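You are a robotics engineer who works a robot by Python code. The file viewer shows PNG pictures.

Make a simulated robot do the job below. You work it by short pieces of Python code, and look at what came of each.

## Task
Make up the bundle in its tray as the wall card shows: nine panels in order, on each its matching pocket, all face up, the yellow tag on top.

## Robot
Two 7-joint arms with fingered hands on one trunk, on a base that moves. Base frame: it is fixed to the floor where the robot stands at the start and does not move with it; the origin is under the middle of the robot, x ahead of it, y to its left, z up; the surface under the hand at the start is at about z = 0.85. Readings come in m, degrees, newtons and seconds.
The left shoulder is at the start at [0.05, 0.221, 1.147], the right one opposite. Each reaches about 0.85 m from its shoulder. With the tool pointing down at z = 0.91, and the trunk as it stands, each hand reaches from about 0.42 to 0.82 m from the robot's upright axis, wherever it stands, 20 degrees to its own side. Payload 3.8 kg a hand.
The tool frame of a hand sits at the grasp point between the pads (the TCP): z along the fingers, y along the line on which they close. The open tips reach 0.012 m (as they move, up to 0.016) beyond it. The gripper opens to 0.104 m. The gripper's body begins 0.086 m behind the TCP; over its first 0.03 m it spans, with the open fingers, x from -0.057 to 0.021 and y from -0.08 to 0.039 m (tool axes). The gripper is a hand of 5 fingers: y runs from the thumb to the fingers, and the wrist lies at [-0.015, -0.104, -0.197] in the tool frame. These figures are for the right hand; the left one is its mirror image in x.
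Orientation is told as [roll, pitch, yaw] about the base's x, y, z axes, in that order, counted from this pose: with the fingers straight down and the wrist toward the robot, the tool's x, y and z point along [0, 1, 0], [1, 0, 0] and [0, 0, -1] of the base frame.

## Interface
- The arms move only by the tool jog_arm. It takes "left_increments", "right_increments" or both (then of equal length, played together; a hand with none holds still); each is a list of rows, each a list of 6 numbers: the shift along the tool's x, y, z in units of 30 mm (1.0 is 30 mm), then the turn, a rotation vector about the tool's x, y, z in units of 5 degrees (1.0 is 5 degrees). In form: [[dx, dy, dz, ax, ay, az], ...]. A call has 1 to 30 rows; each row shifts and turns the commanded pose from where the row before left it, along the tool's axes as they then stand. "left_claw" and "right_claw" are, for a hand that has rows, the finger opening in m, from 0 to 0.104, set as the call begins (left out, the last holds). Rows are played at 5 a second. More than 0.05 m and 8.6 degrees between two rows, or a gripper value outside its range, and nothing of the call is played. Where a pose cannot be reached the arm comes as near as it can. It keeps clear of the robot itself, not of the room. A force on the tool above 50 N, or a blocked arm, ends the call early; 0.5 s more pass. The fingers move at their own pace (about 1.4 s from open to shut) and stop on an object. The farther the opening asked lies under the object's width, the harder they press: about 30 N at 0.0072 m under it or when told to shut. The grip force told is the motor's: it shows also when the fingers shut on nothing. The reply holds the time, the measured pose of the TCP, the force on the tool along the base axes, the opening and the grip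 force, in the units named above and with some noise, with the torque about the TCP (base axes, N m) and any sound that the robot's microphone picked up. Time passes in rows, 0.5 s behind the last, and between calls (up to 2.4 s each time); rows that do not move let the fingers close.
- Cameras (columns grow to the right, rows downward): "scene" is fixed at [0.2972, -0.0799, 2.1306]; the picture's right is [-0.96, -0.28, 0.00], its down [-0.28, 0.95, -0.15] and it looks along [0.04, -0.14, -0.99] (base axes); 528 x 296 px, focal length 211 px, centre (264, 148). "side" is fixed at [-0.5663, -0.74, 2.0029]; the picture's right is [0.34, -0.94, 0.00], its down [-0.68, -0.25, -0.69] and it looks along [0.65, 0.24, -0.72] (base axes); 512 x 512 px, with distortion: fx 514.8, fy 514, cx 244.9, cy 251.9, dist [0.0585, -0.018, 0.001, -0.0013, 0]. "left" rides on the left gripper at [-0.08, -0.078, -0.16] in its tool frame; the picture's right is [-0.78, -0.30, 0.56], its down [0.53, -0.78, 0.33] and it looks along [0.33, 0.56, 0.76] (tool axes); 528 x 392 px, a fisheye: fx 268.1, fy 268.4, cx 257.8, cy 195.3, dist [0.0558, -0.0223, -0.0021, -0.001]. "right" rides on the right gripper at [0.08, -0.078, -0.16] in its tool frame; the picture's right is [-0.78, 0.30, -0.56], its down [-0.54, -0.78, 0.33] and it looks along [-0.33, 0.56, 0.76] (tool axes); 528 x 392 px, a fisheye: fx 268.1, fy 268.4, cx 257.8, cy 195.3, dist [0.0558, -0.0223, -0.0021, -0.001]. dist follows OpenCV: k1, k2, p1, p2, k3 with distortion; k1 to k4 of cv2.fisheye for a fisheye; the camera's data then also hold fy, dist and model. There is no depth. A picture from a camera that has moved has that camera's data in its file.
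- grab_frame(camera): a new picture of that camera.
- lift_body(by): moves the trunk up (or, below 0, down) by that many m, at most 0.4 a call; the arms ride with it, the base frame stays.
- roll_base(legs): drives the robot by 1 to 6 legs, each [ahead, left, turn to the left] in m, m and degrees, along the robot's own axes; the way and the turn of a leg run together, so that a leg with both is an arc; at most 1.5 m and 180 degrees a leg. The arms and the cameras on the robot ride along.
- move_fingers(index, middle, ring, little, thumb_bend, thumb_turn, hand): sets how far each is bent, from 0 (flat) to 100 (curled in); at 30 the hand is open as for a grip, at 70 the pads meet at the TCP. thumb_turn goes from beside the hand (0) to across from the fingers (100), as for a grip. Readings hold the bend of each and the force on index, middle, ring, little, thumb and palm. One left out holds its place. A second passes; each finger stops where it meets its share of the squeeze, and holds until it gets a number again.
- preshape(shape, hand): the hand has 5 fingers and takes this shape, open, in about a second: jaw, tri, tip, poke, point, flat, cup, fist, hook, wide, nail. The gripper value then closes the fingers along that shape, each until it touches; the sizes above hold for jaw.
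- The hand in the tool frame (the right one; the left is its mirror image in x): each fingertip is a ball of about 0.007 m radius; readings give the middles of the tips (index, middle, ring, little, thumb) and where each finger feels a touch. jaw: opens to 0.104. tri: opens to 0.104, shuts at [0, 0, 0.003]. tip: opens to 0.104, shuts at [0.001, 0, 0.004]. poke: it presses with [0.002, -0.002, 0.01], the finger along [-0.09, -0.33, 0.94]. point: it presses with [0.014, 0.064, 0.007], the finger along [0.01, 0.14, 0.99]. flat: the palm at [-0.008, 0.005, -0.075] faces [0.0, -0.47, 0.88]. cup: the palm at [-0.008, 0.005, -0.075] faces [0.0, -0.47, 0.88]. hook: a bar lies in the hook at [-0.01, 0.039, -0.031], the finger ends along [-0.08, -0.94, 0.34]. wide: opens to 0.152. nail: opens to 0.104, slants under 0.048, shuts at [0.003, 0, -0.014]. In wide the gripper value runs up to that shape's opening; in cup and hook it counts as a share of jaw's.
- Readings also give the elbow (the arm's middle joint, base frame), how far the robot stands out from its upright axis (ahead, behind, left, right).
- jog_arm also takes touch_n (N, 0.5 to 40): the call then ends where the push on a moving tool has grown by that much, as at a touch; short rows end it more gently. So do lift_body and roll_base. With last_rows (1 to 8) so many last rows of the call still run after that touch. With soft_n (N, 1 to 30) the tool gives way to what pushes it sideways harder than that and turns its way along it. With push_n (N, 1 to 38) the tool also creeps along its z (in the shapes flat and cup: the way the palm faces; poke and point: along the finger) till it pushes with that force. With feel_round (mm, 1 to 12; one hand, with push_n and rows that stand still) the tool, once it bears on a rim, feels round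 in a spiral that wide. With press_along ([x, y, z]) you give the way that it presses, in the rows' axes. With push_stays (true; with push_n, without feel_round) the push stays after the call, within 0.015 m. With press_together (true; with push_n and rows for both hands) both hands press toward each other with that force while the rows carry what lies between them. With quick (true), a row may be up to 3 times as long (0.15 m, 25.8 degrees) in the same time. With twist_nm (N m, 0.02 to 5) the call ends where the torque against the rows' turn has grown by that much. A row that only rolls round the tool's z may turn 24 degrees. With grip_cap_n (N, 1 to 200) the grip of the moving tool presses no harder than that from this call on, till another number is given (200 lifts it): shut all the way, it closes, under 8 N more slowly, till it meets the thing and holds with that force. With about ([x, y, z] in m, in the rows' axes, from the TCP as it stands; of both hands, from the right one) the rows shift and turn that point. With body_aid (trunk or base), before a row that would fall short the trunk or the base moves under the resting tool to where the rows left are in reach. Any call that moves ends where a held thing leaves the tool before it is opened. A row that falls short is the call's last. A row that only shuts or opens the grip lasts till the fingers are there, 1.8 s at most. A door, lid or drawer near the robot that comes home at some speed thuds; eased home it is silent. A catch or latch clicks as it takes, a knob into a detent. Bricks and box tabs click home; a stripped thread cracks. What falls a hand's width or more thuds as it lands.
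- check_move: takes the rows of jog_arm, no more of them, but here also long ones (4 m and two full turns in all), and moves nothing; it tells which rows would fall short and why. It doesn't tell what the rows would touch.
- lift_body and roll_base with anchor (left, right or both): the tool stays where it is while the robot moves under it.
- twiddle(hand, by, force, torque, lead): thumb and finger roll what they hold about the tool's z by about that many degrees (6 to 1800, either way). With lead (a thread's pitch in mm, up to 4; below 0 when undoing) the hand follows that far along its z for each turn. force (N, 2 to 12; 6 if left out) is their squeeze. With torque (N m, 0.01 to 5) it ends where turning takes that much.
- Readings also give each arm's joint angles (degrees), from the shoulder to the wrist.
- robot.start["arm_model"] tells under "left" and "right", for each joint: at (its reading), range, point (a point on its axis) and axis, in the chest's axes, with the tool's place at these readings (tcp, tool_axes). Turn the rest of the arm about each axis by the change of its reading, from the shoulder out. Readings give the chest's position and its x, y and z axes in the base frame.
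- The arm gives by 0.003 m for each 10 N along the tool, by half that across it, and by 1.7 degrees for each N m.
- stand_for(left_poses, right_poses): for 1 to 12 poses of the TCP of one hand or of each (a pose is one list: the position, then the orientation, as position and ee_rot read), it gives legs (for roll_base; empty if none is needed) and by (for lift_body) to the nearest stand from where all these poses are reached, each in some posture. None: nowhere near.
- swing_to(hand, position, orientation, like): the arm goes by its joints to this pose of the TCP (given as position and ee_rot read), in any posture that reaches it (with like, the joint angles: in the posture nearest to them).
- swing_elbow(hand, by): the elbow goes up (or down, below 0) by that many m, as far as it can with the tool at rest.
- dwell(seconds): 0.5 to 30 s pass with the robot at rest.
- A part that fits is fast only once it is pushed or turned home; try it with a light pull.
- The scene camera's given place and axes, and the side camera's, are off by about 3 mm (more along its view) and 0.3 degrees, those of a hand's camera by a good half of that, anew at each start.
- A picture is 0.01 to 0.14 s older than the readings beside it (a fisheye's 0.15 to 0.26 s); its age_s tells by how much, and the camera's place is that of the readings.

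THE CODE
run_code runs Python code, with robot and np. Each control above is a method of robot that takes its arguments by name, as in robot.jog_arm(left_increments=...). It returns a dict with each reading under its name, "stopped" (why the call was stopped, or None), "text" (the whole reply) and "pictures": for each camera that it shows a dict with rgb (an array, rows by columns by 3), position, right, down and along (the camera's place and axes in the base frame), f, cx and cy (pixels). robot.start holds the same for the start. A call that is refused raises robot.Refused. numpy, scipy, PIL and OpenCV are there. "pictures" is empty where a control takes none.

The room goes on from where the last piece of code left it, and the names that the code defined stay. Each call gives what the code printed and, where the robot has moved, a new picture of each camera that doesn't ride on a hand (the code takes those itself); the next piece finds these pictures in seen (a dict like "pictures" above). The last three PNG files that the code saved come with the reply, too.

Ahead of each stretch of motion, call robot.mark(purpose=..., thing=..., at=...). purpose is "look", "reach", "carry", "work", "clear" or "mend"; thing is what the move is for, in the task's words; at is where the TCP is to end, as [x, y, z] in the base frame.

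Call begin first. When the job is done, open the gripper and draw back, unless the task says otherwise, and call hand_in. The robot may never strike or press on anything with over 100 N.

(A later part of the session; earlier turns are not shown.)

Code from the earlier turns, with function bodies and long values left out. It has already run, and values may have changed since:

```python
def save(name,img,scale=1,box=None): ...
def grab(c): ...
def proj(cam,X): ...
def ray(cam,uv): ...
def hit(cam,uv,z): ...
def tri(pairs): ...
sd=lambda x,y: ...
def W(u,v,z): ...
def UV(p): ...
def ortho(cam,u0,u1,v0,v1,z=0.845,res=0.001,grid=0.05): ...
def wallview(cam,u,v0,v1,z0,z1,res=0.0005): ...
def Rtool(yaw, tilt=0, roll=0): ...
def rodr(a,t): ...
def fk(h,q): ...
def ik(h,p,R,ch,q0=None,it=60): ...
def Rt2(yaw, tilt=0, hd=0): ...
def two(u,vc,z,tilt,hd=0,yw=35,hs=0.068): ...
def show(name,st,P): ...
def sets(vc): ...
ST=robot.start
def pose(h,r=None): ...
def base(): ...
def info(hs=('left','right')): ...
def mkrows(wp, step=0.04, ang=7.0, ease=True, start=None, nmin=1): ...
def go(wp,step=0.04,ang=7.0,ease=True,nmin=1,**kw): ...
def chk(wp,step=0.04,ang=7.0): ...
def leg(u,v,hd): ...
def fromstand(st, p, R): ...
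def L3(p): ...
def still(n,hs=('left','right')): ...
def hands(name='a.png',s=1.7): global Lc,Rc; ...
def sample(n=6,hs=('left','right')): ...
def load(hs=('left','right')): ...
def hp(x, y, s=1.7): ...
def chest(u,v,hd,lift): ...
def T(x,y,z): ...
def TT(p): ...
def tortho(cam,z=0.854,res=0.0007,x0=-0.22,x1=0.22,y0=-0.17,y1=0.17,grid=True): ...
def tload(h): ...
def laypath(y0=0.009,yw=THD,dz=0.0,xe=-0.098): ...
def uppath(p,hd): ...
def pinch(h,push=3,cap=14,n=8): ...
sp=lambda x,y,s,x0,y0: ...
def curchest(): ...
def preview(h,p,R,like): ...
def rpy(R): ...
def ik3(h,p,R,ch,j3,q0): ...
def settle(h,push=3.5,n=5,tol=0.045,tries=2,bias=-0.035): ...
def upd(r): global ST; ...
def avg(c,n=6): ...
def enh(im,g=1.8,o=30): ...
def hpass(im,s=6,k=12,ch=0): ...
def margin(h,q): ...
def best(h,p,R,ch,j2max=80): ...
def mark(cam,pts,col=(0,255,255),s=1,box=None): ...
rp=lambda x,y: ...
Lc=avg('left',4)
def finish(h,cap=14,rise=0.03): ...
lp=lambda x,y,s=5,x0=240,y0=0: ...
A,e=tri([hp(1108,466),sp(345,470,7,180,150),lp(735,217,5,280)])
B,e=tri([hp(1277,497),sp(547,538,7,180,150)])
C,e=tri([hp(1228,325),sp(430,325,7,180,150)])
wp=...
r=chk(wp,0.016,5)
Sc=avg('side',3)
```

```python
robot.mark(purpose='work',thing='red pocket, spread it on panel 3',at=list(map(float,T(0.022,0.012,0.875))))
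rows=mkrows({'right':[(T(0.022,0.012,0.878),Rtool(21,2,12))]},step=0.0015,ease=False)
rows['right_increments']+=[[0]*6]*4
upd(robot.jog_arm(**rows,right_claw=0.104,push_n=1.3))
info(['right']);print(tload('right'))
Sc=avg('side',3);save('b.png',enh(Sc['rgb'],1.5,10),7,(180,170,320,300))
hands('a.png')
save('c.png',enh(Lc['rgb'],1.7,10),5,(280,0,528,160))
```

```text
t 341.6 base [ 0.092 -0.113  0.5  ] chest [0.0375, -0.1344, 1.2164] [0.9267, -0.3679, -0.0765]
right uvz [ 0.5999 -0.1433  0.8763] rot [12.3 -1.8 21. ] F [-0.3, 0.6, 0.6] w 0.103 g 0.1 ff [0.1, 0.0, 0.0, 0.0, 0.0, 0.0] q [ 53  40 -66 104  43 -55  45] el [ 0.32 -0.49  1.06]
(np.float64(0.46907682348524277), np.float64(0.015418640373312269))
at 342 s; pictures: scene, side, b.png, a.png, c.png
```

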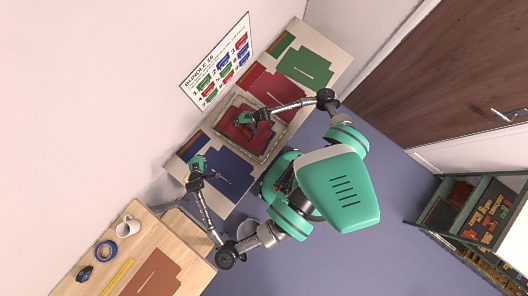

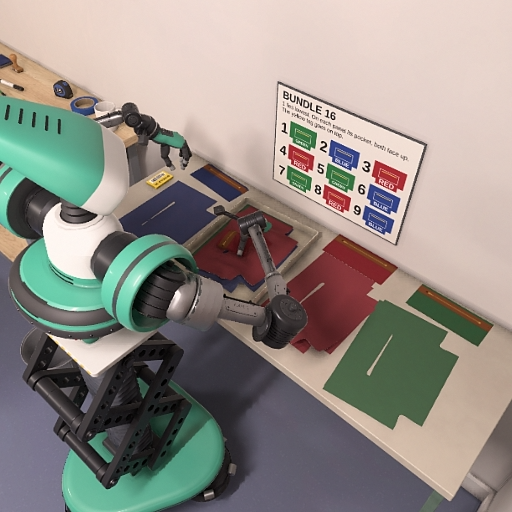

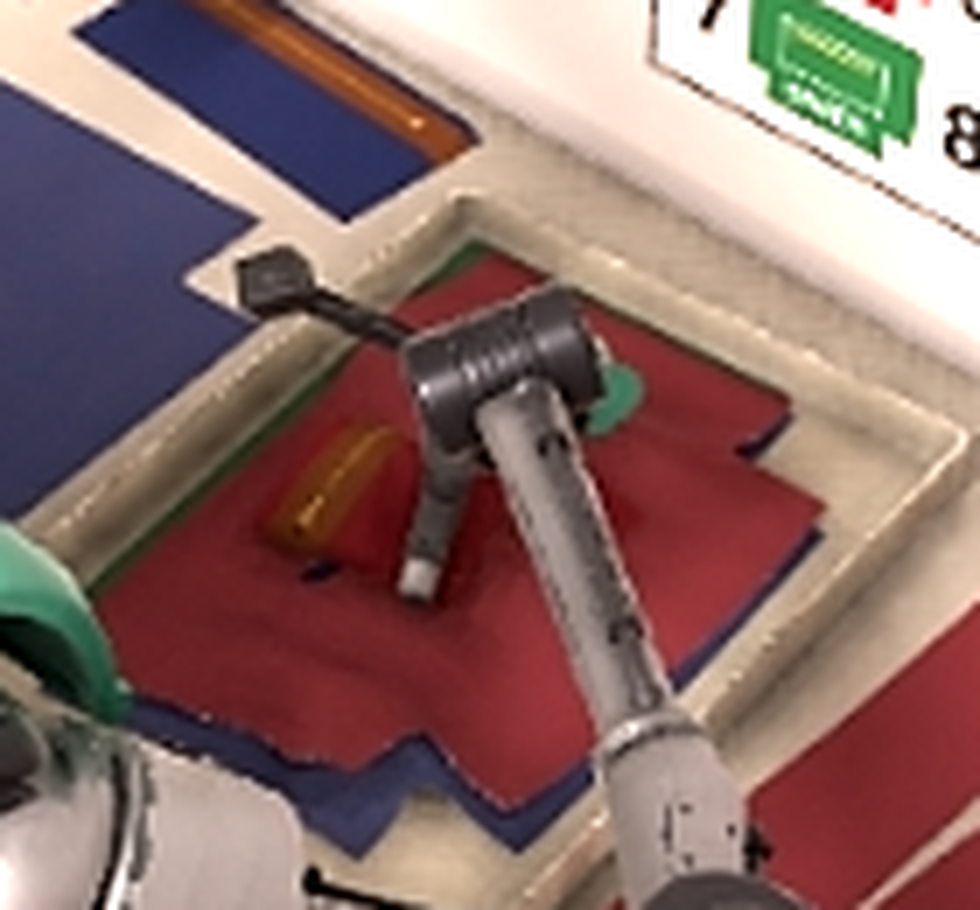

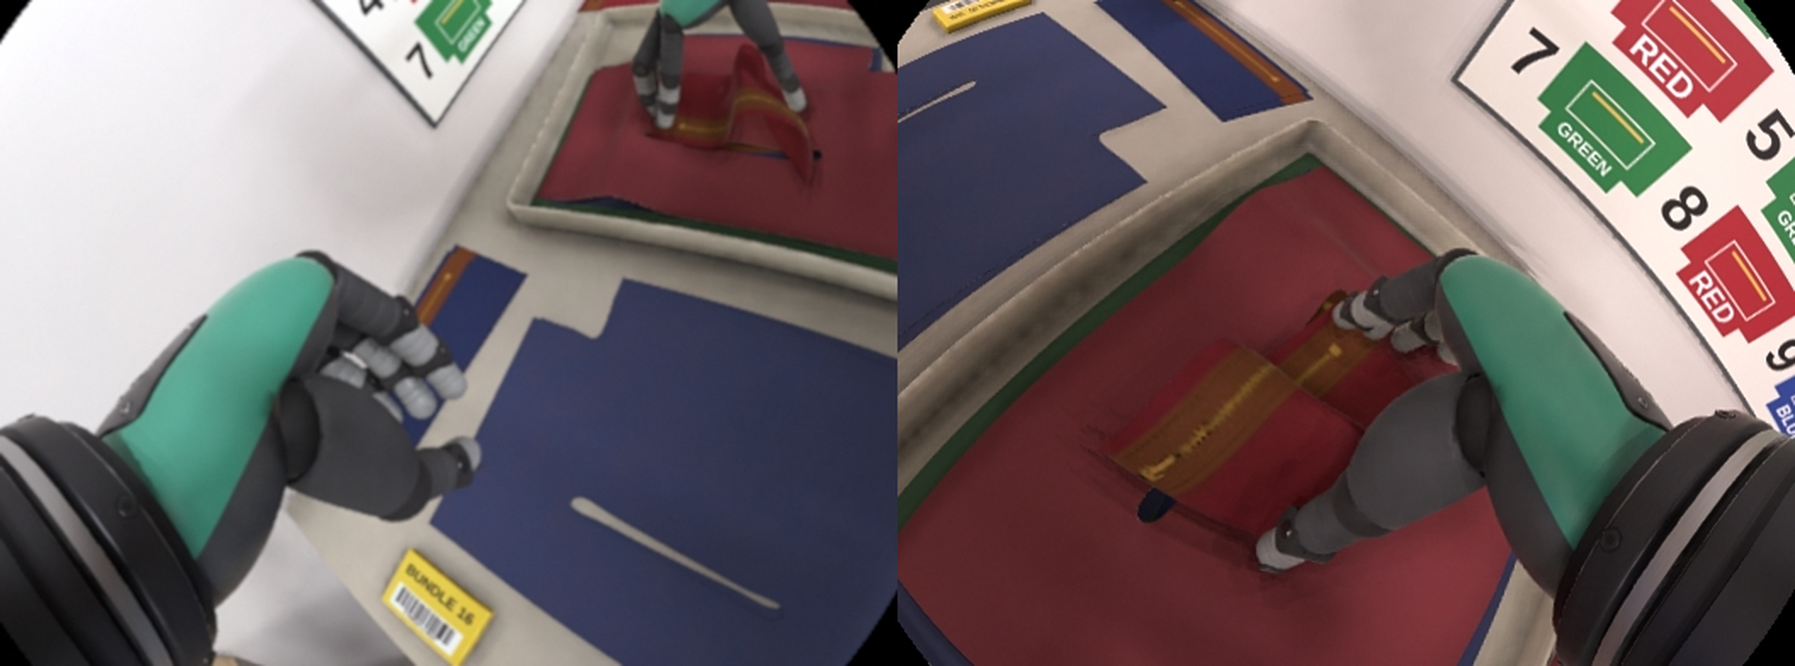

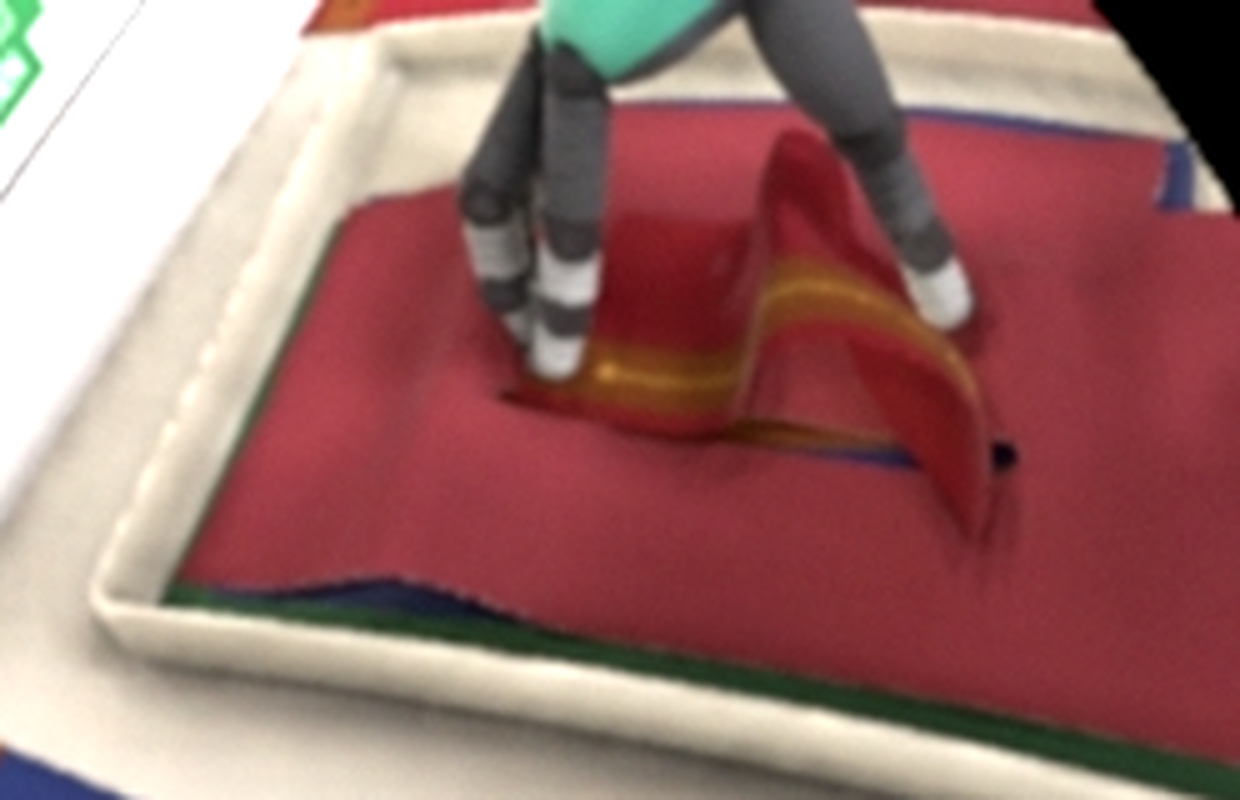

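```python
robot.mark(purpose='work',thing='red pocket, draw it flat',at=list(map(float,T(0.112,0.015,0.876))))
go({'right':[(T(0.026,0.012,0.92),Rtool(18,1,9)),(T(0.045,0.015,0.945),Rtool(10,0,3))]},step=0.025)
rows=mkrows({'right':[(T(0.068,0.016,0.935),Rtool(5,-3,0)),(T(0.066,0.016,0.915),Rtool(5,-6,0))]},step=0.007)
upd(robot.jog_arm(**rows,right_claw=0.008,grip_cap_n=200))
go({'right':[(T(0.062,0.016,0.879),Rtool(5,-6,0))]},step=0.012)
print(ST['right_gripper_width'],tload('right'))
upd(robot.jog_arm(**still(2,['right']),push_n=1.0));p,R=pose('right');x,y,z=TT(p);print(x,y,z,tload('right'))
rows=mkrows({'right':[(T(0.112,y,z),R)]},step=0.008)
upd(robot.jog_arm(**rows,push_n=1.0))
info(['right']);print(tload('right'))
Sc=avg('side',3);save('b.png',enh(Sc['rgb'],1.5,10),7,(180,170,320,300))
hands('a.png')
save('c.png',enh(Lc['rgb'],1.7,10),5,(280,0,528,160))
```

```text
0.0076 (np.float64(0.01624846934970787), np.float64(0.030258392341286636))
0.06102941138247513 0.014477019196924136 0.8793 (np.float64(-0.08413946575759108), np.float64(0.01838473609261272))
t 349.6 base [ 0.092 -0.113  0.5  ] chest [0.0359, -0.1339, 1.2168] [0.9268, -0.3679, -0.0758]
right uvz [ 0.6885 -0.1336  0.8733] rot [-0.   5.8  5. ] F [-0.1, -0.9, 0.1] w 0.0076 g 0.0 ff [0.0, 0.0, 0.0, 0.0, 0.1, 0.0] q [ 64  18 -68  75  36 -72  49] el [ 0.38 -0.39  1.08]
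(np.float64(0.11672922600354813), np.float64(-0.0006815421199020352))
at 350 s; pictures: scene, side, b.png, a.png, c.png
```

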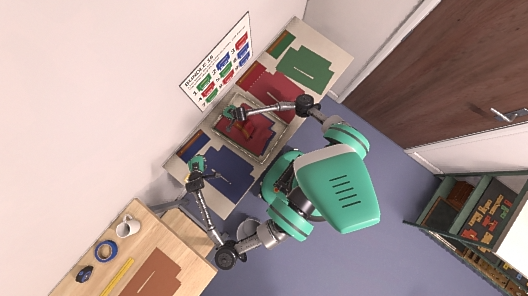

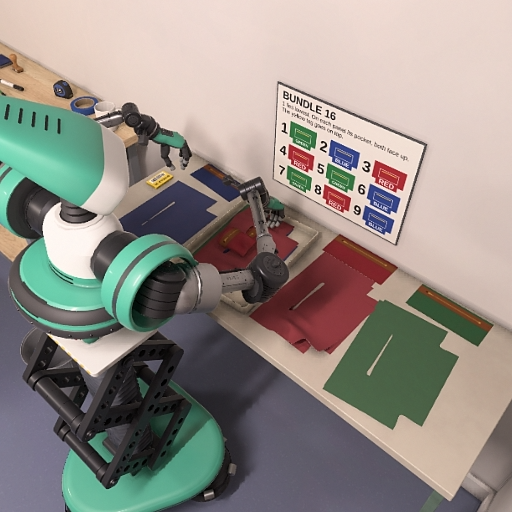

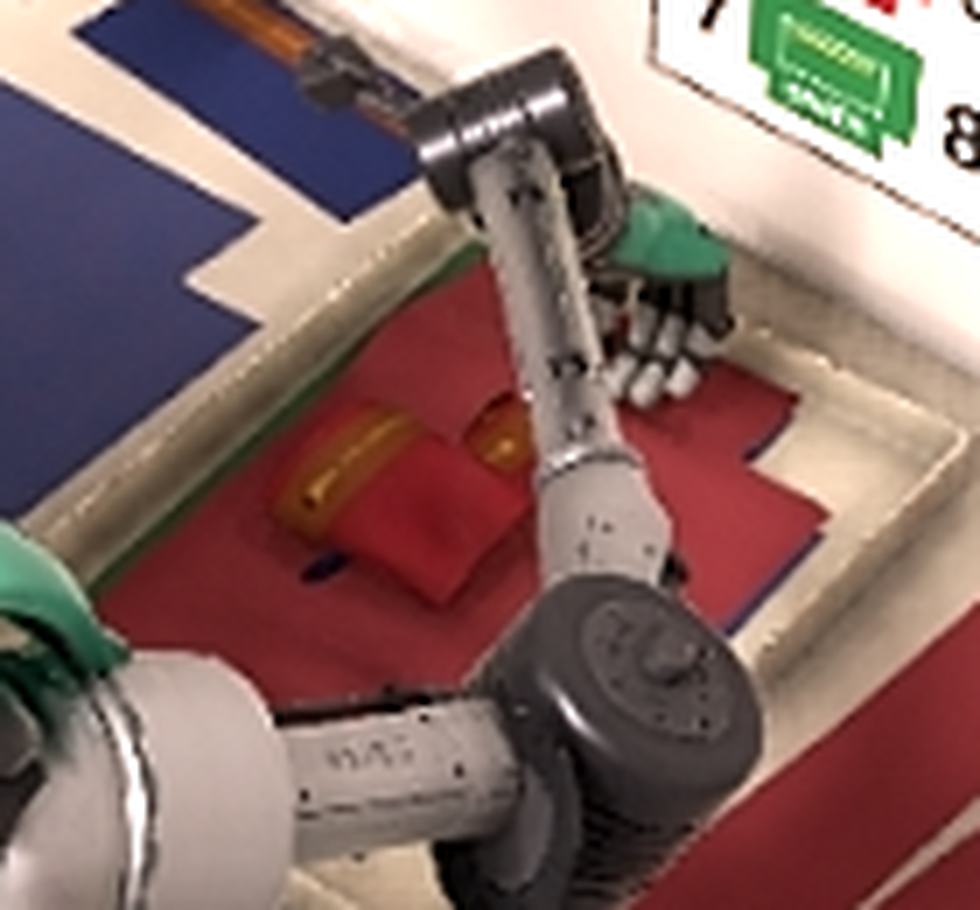

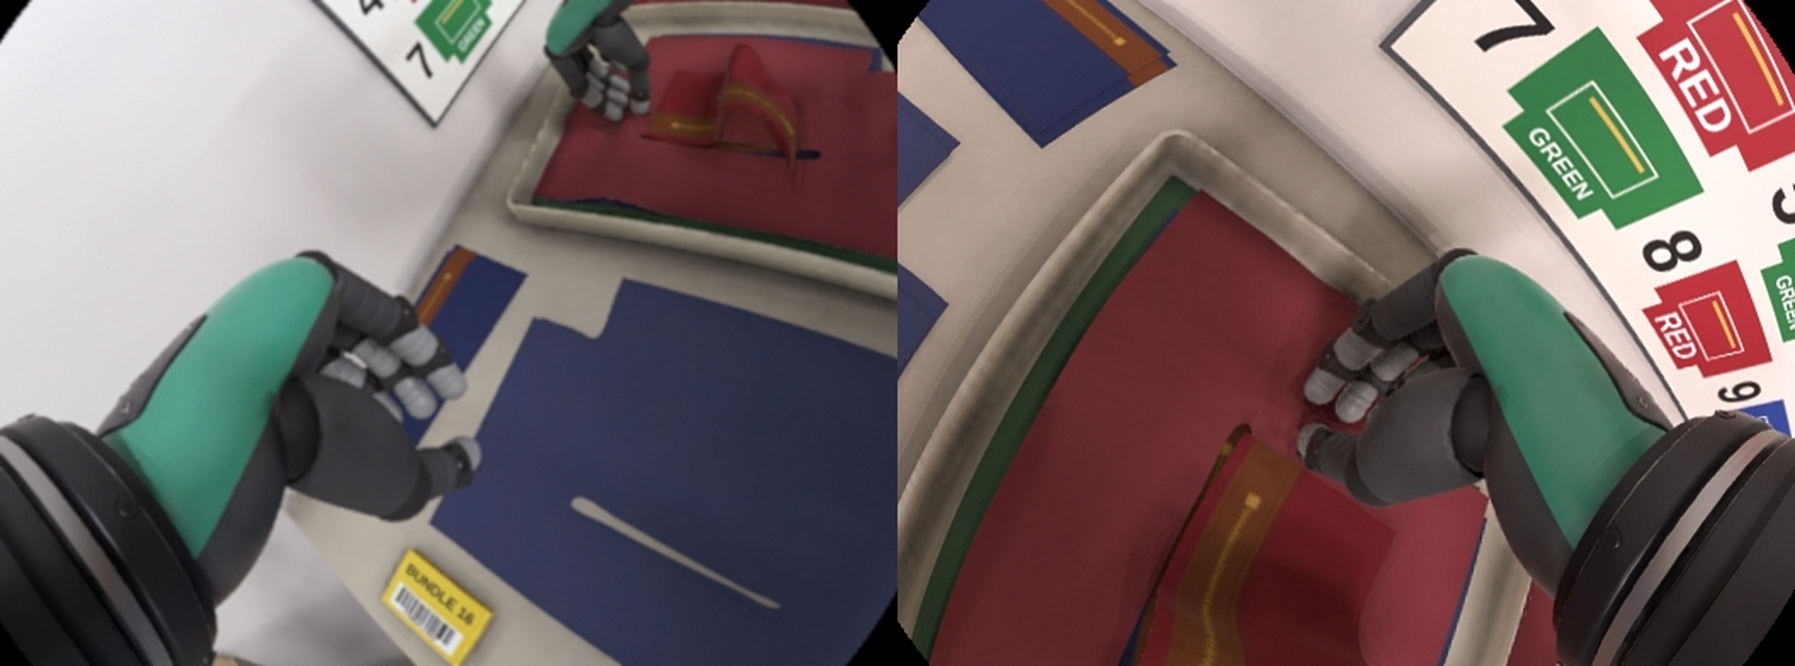

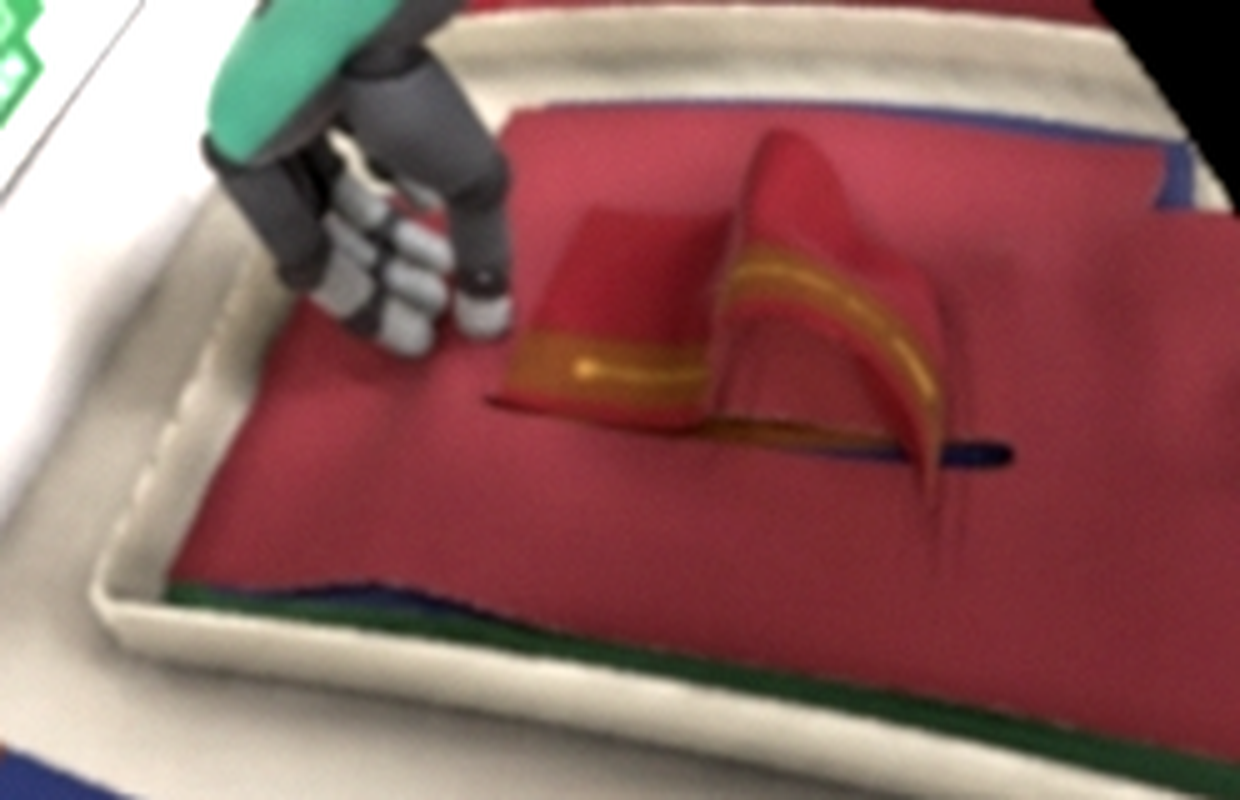

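```python
Lc=avg('left',3)
A,e=tri([lp(930,515,5,280),sp(262,527,7,180,170)]);print('near L',np.round(TT(A),3),e)
A,e=tri([lp(925,272,5,280),sp(440,604,7,180,170)]);print('near R',np.round(TT(A),3),e)
A,e=tri([lp(780,130,5,280),sp(530,490,7,180,170)]);print('crest R',np.round(TT(A),3),e)
A,e=tri([lp(752,305,5,280),sp(352,403,7,180,170)]);print('crest L',np.round(TT(A),3),e)
A,e=tri([lp(590,208,5,280),hp(1395,535)]);print('far R',np.round(TT(A),3),e)
A,e=tri([lp(497,402,5,280),hp(1243,433)]);print('far L',np.round(TT(A),3),e)
```

```text
near L [-0.044  0.075  0.872] [array([2.9, 2.6]), array([ 1.2, -0.9])]
near R [-0.034 -0.015  0.872] [array([1.8, 1.4]), array([ 0.8, -0.7])]
crest R [ 0.009 -0.028  0.912] [array([-0.6, -0.4]), array([-0.2,  0.2])]
crest L [0.001 0.06  0.923] [array([2.4, 1.7]), array([ 0.8, -0.8])]
far R [ 0.08  -0.048  0.864] [array([-0.1,  0.1]), array([0.1, 0.4])]
far L [0.089 0.042 0.865] [array([-0.2,  0. ]), array([-0. ,  0.4])]
at 350 s; pictures: none, as the robot has not moved
```

```python
robot.mark(purpose='work',thing='red pocket, press its arch flat',at=list(map(float,T(0.0,0.025,0.877))))
go({'right':[(T(0.10,0.018,0.915),Rtool(5,-3)),(T(0.05,0.024,0.948),Rtool(5,0)),(T(0.004,0.028,0.945),Rtool(5,0)),(T(0.003,0.028,0.925),Rtool(5,0)),(T(0.02,0.028,0.897),Rtool(5,0)),(T(0.018,0.028,0.884),Rtool(5,0)),(T(0.0,0.028,0.879),Rtool(5,0))]},step=0.014,right_claw=0.0,grip_cap_n=3)
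info(['right']);print(tload('right'))
Sc=avg('side',3);save('b.png',enh(Sc['rgb'],1.5,10),7,(180,170,320,300))
hands('a.png')
save('c.png',enh(Lc['rgb'],1.7,10),5,(280,0,528,160))
```

```text
t 353.8 base [ 0.092 -0.113  0.5  ] chest [0.0358, -0.1339, 1.217] [0.9268, -0.3679, -0.0755]
right uvz [ 0.5796 -0.1284  0.8799] rot [-0.2  0.1  4.9] F [-0.9, 0.2, 0.9] w 0.0001 g 3.1 ff [0.0, 0.0, 0.1, 0.0, 0.0, 0.0] q [ 56  30 -72 107  24 -81  66] el [ 0.34 -0.45  1.05]
(np.float64(0.8981219371402458), np.float64(0.008886110908442282))
at 354 s; pictures: scene, side, b.png, a.png, c.png
```

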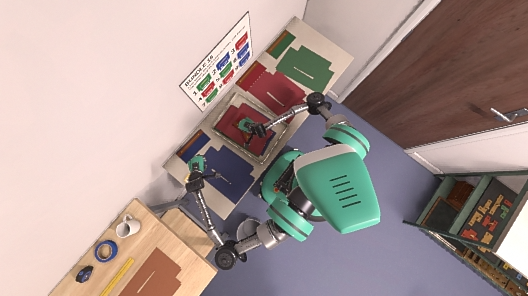

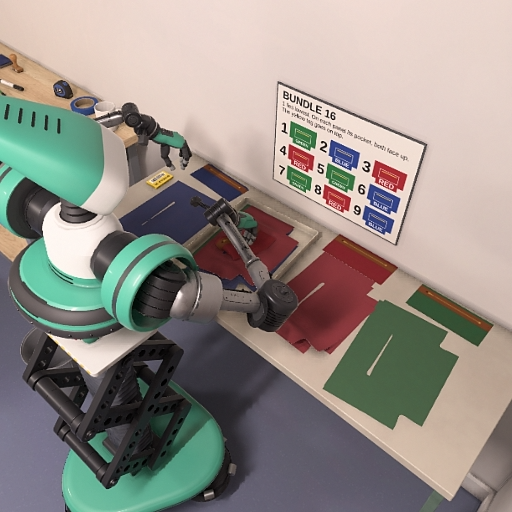

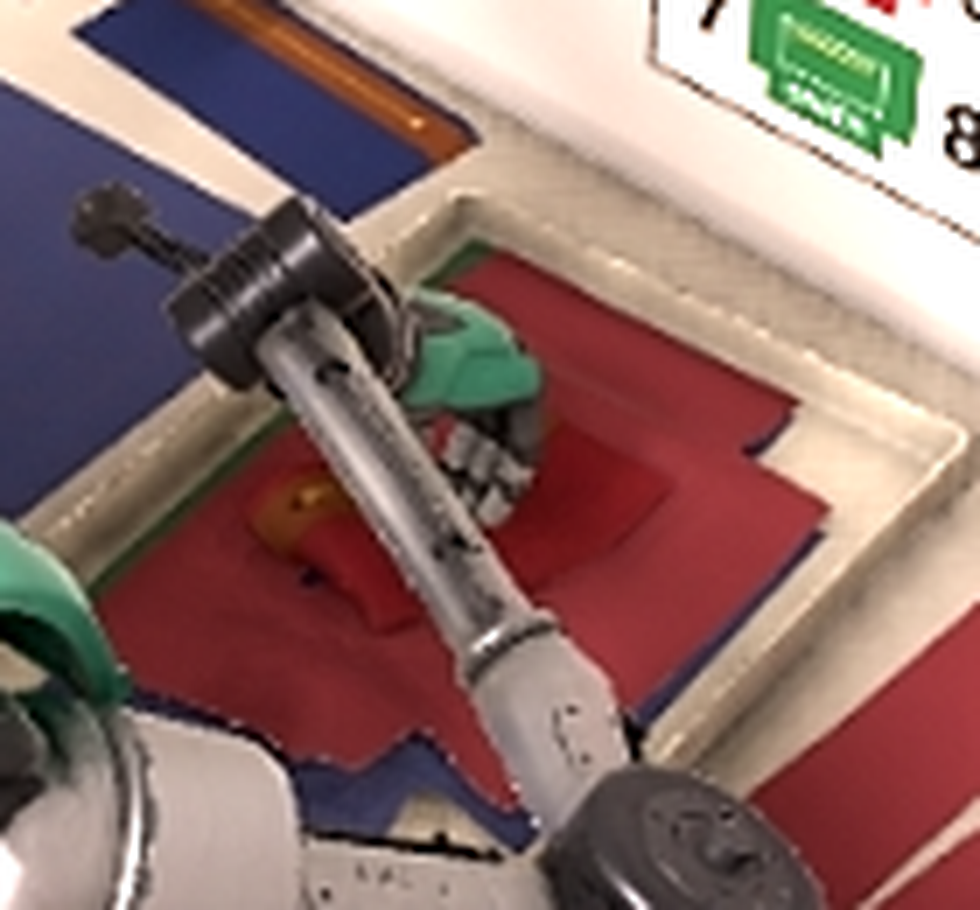

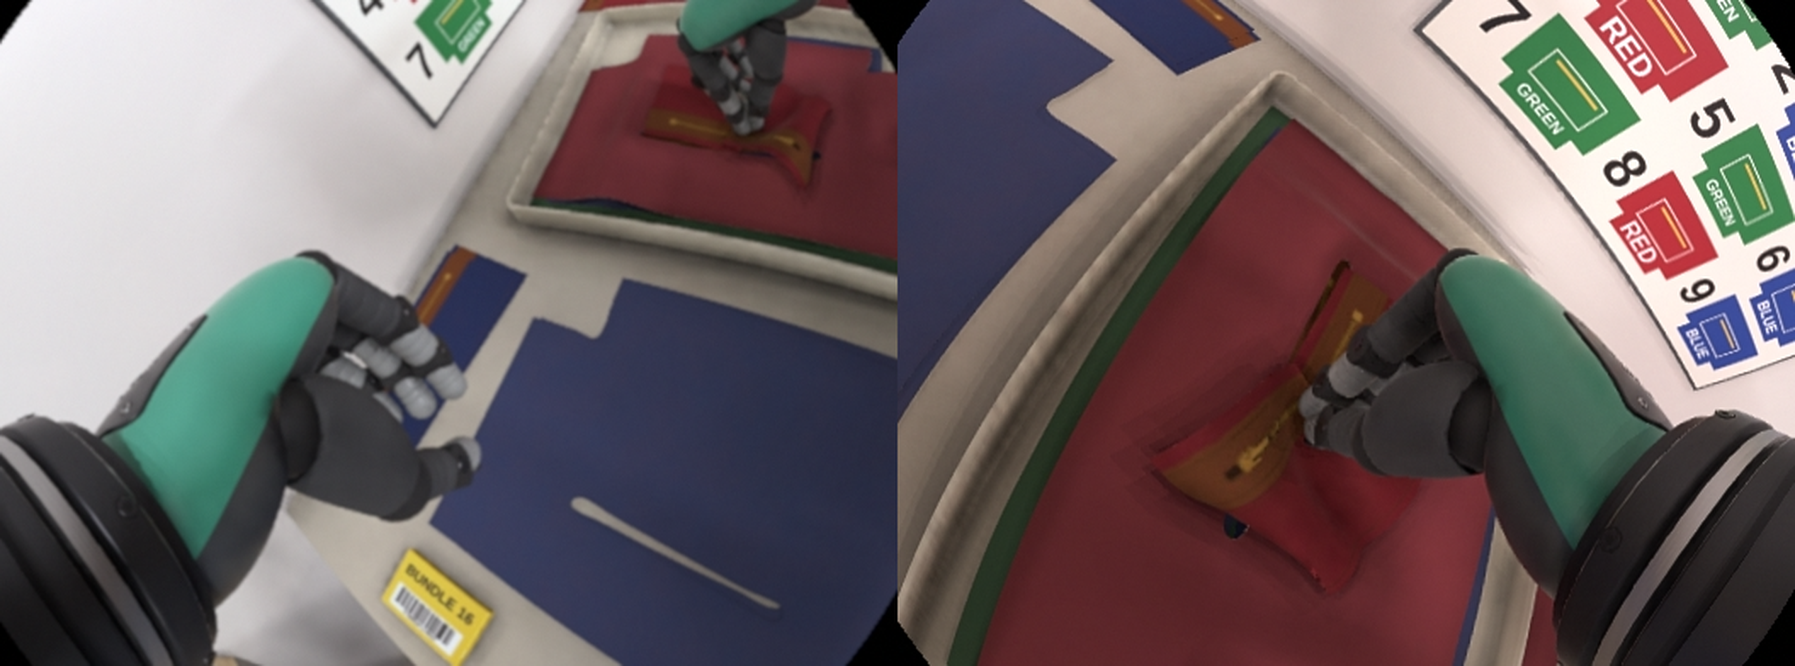

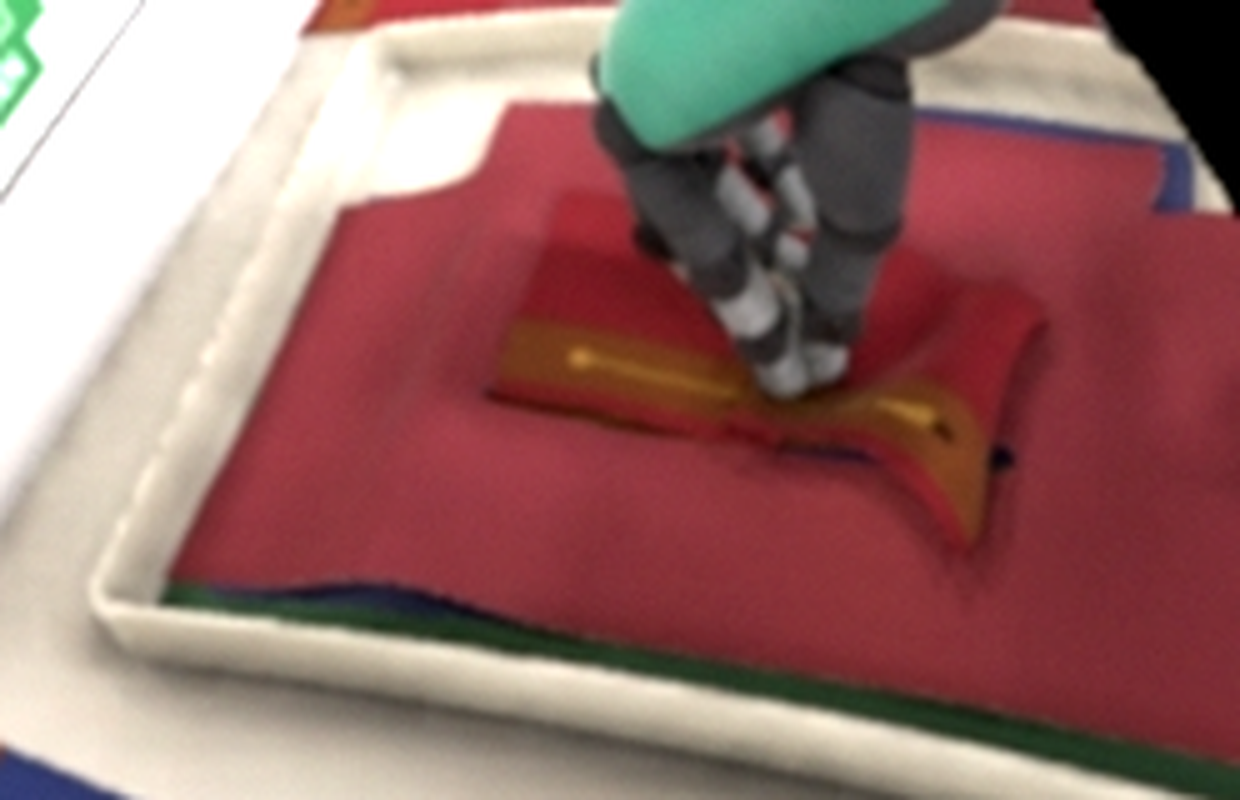

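```python
robot.mark(purpose='mend',thing='red pocket, pull out its pleat',at=list(map(float,T(0.025,0.015,0.876))))
go({'right':[(T(0.0,0.026,0.915),Rtool(5,0))]},step=0.02)
rows=mkrows({'right':[(T(0.022,0.016,0.925),Rtool(3,0))]},step=0.008)
upd(robot.jog_arm(**rows,right_claw=0.05,grip_cap_n=200))
Sc=avg('side',3);Lc=avg('left',4);Rc=avg('right',4)
save('a.png',enh(Rc['rgb'],2.2,10),6,(130,130,350,370))
save('b.png',np.hstack([enh(tortho(Lc,0.872),2,10),enh(tortho(Rc,0.872),2,10)]),1.5)
save('c.png',enh(Lc['rgb'],2.2,10),8,(350,20,510,130))
```

```text
at 356 s; pictures: scene, side, a.png, b.png, c.png
```

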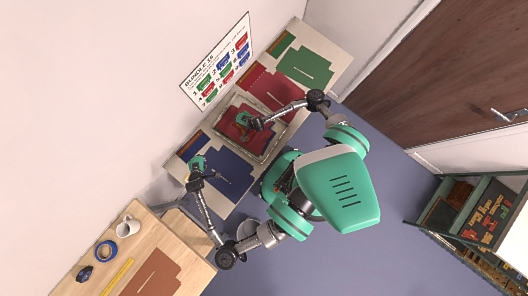

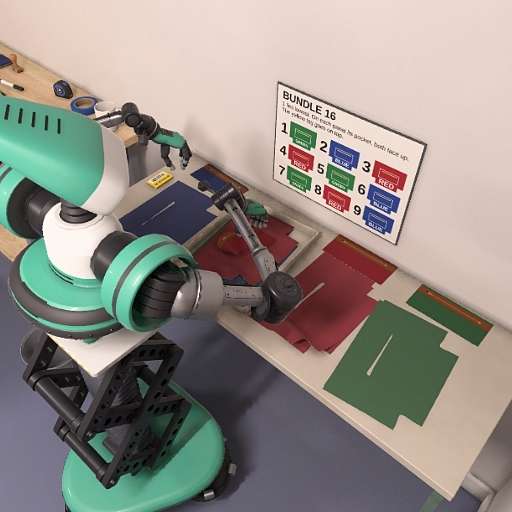

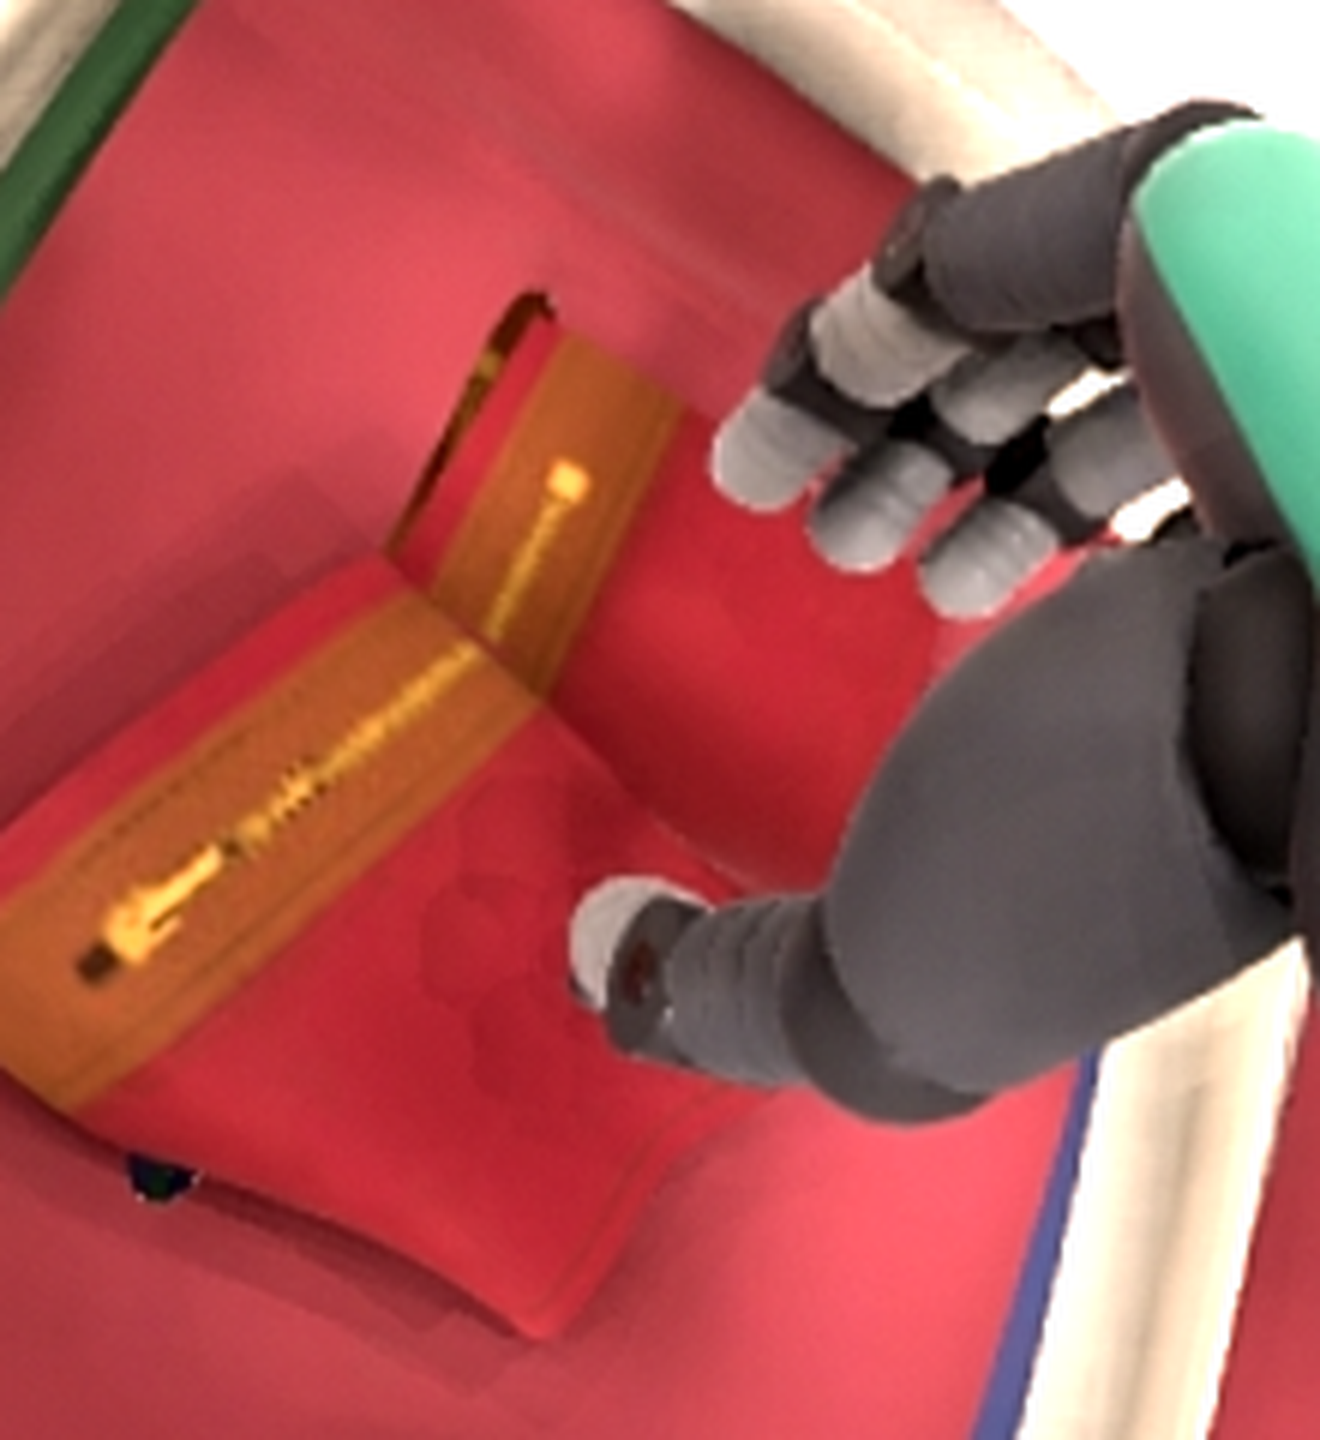

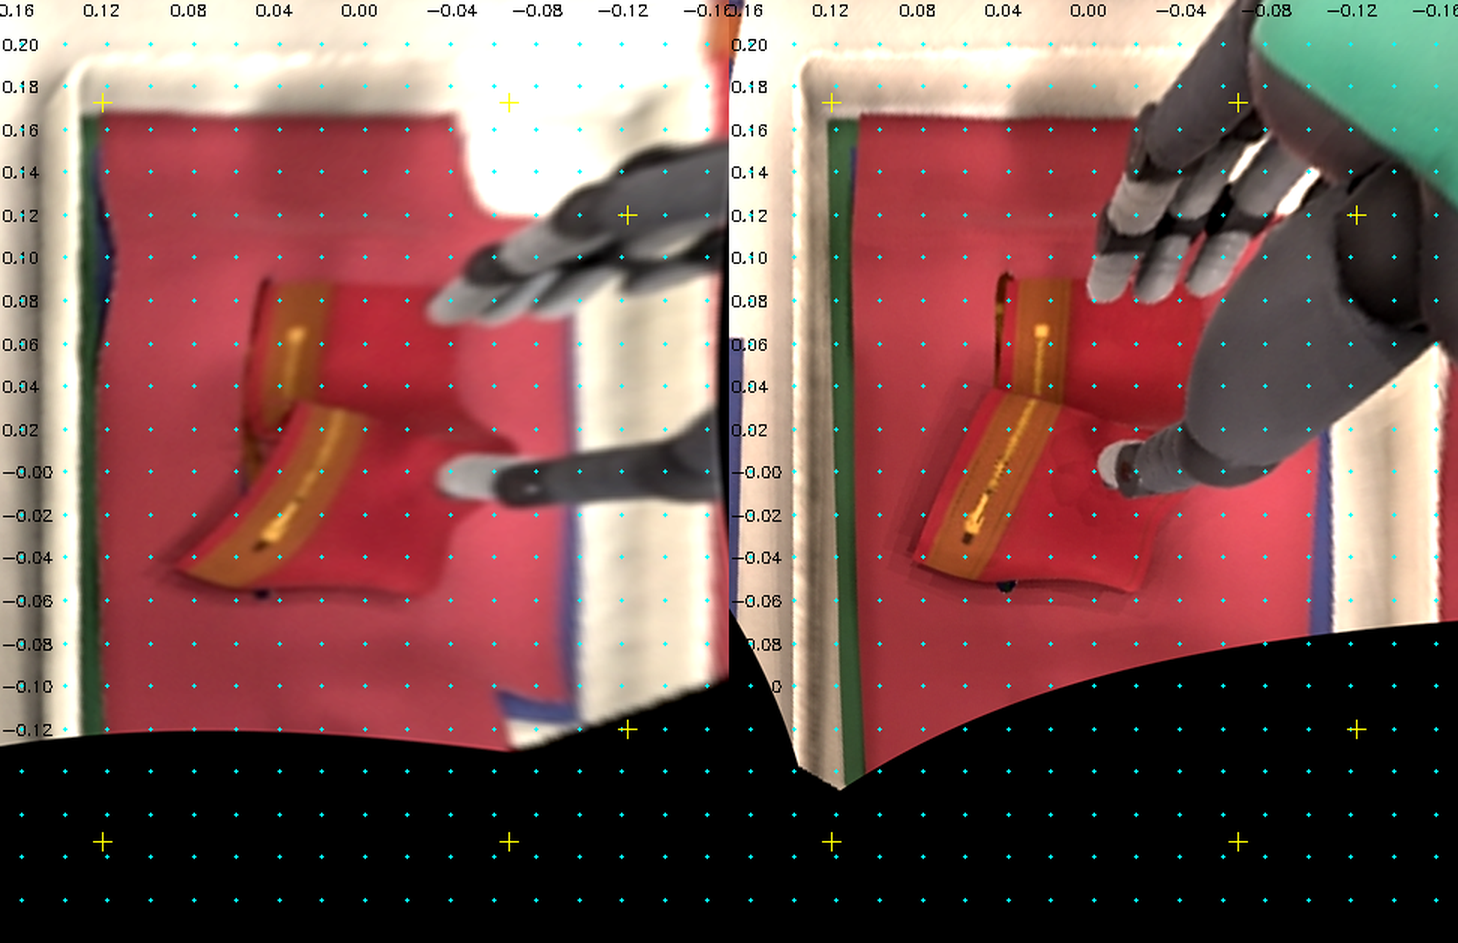

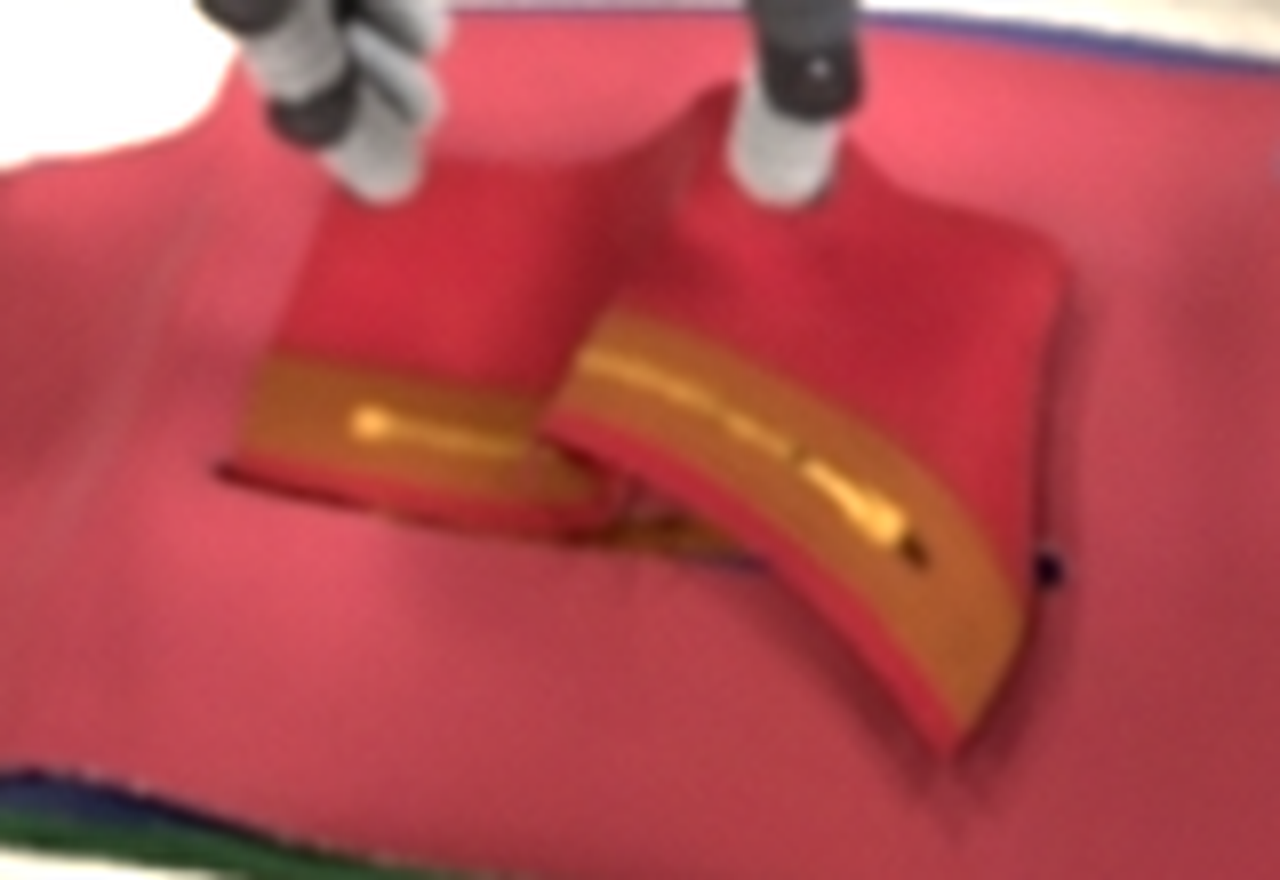

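```python
go({'right':[(T(0.016,0.015,0.915),Rtool(-9,0.5)),(T(0.015,0.015,0.88),Rtool(-9,0.5))]},step=0.01,ang=4,right_claw=0.038)
settle('right',push=2.5,n=5,tol=0.04,tries=1,bias=-0.01)
p,R=pose('right');x,y,z=TT(p);tl=-np.degrees(np.arcsin(R[2,1]))*-1;print(x,y,z,tl)
rows=mkrows({'right':[(T(0.017,0.017,z),Rtool(9,tl*0.6+0.3))]},step=0.01,ang=3.1,ease=False)
rows['right_increments']+=[[0]*6]*2
upd(robot.jog_arm(**rows,right_claw=0.104,push_n=2.5))
info(['right']);print(tload('right'))
Sc=avg('side',3);Lc=avg('left',4);Rc=avg('right',4)
save('b.png',np.hstack([enh(tortho(Lc,0.868),2,10),enh(tortho(Rc,0.868),2,10)]),1.5)
save('c.png',enh(Lc['rgb'],2.2,10),7,(340,10,528,140))
```

```text
settle F -0.1 tx 0.016 z 0.8745 w 0.0384 g 0.1 [0.3, -0.4, -31.1]
  settle F -0.8 tx 0.019 z 0.8718 w 0.0384 g 0.0 [0.3, -0.4, -31.1]
0.01566763808324889 0.016876919851037384 0.8718 0.4000000000000001
t 362.8 base [ 0.092 -0.113  0.5  ] chest [0.0358, -0.1339, 1.2167] [0.9268, -0.3679, -0.0757]
right uvz [ 0.5941 -0.139   0.867 ] rot [-0.3 -0.8  9. ] F [0.8, -1.0, 4.3] w 0.103 g 0.0 ff [0.0, 0.1, 0.1, 0.1, 0.0, 0.0] q [ 56  32 -71 105  25 -74  61] el [ 0.34 -0.46  1.06]
(np.float64(4.281318090613117), np.float64(-0.09405312886396827))
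at 363 s; pictures: scene, side, b.png, c.png
```

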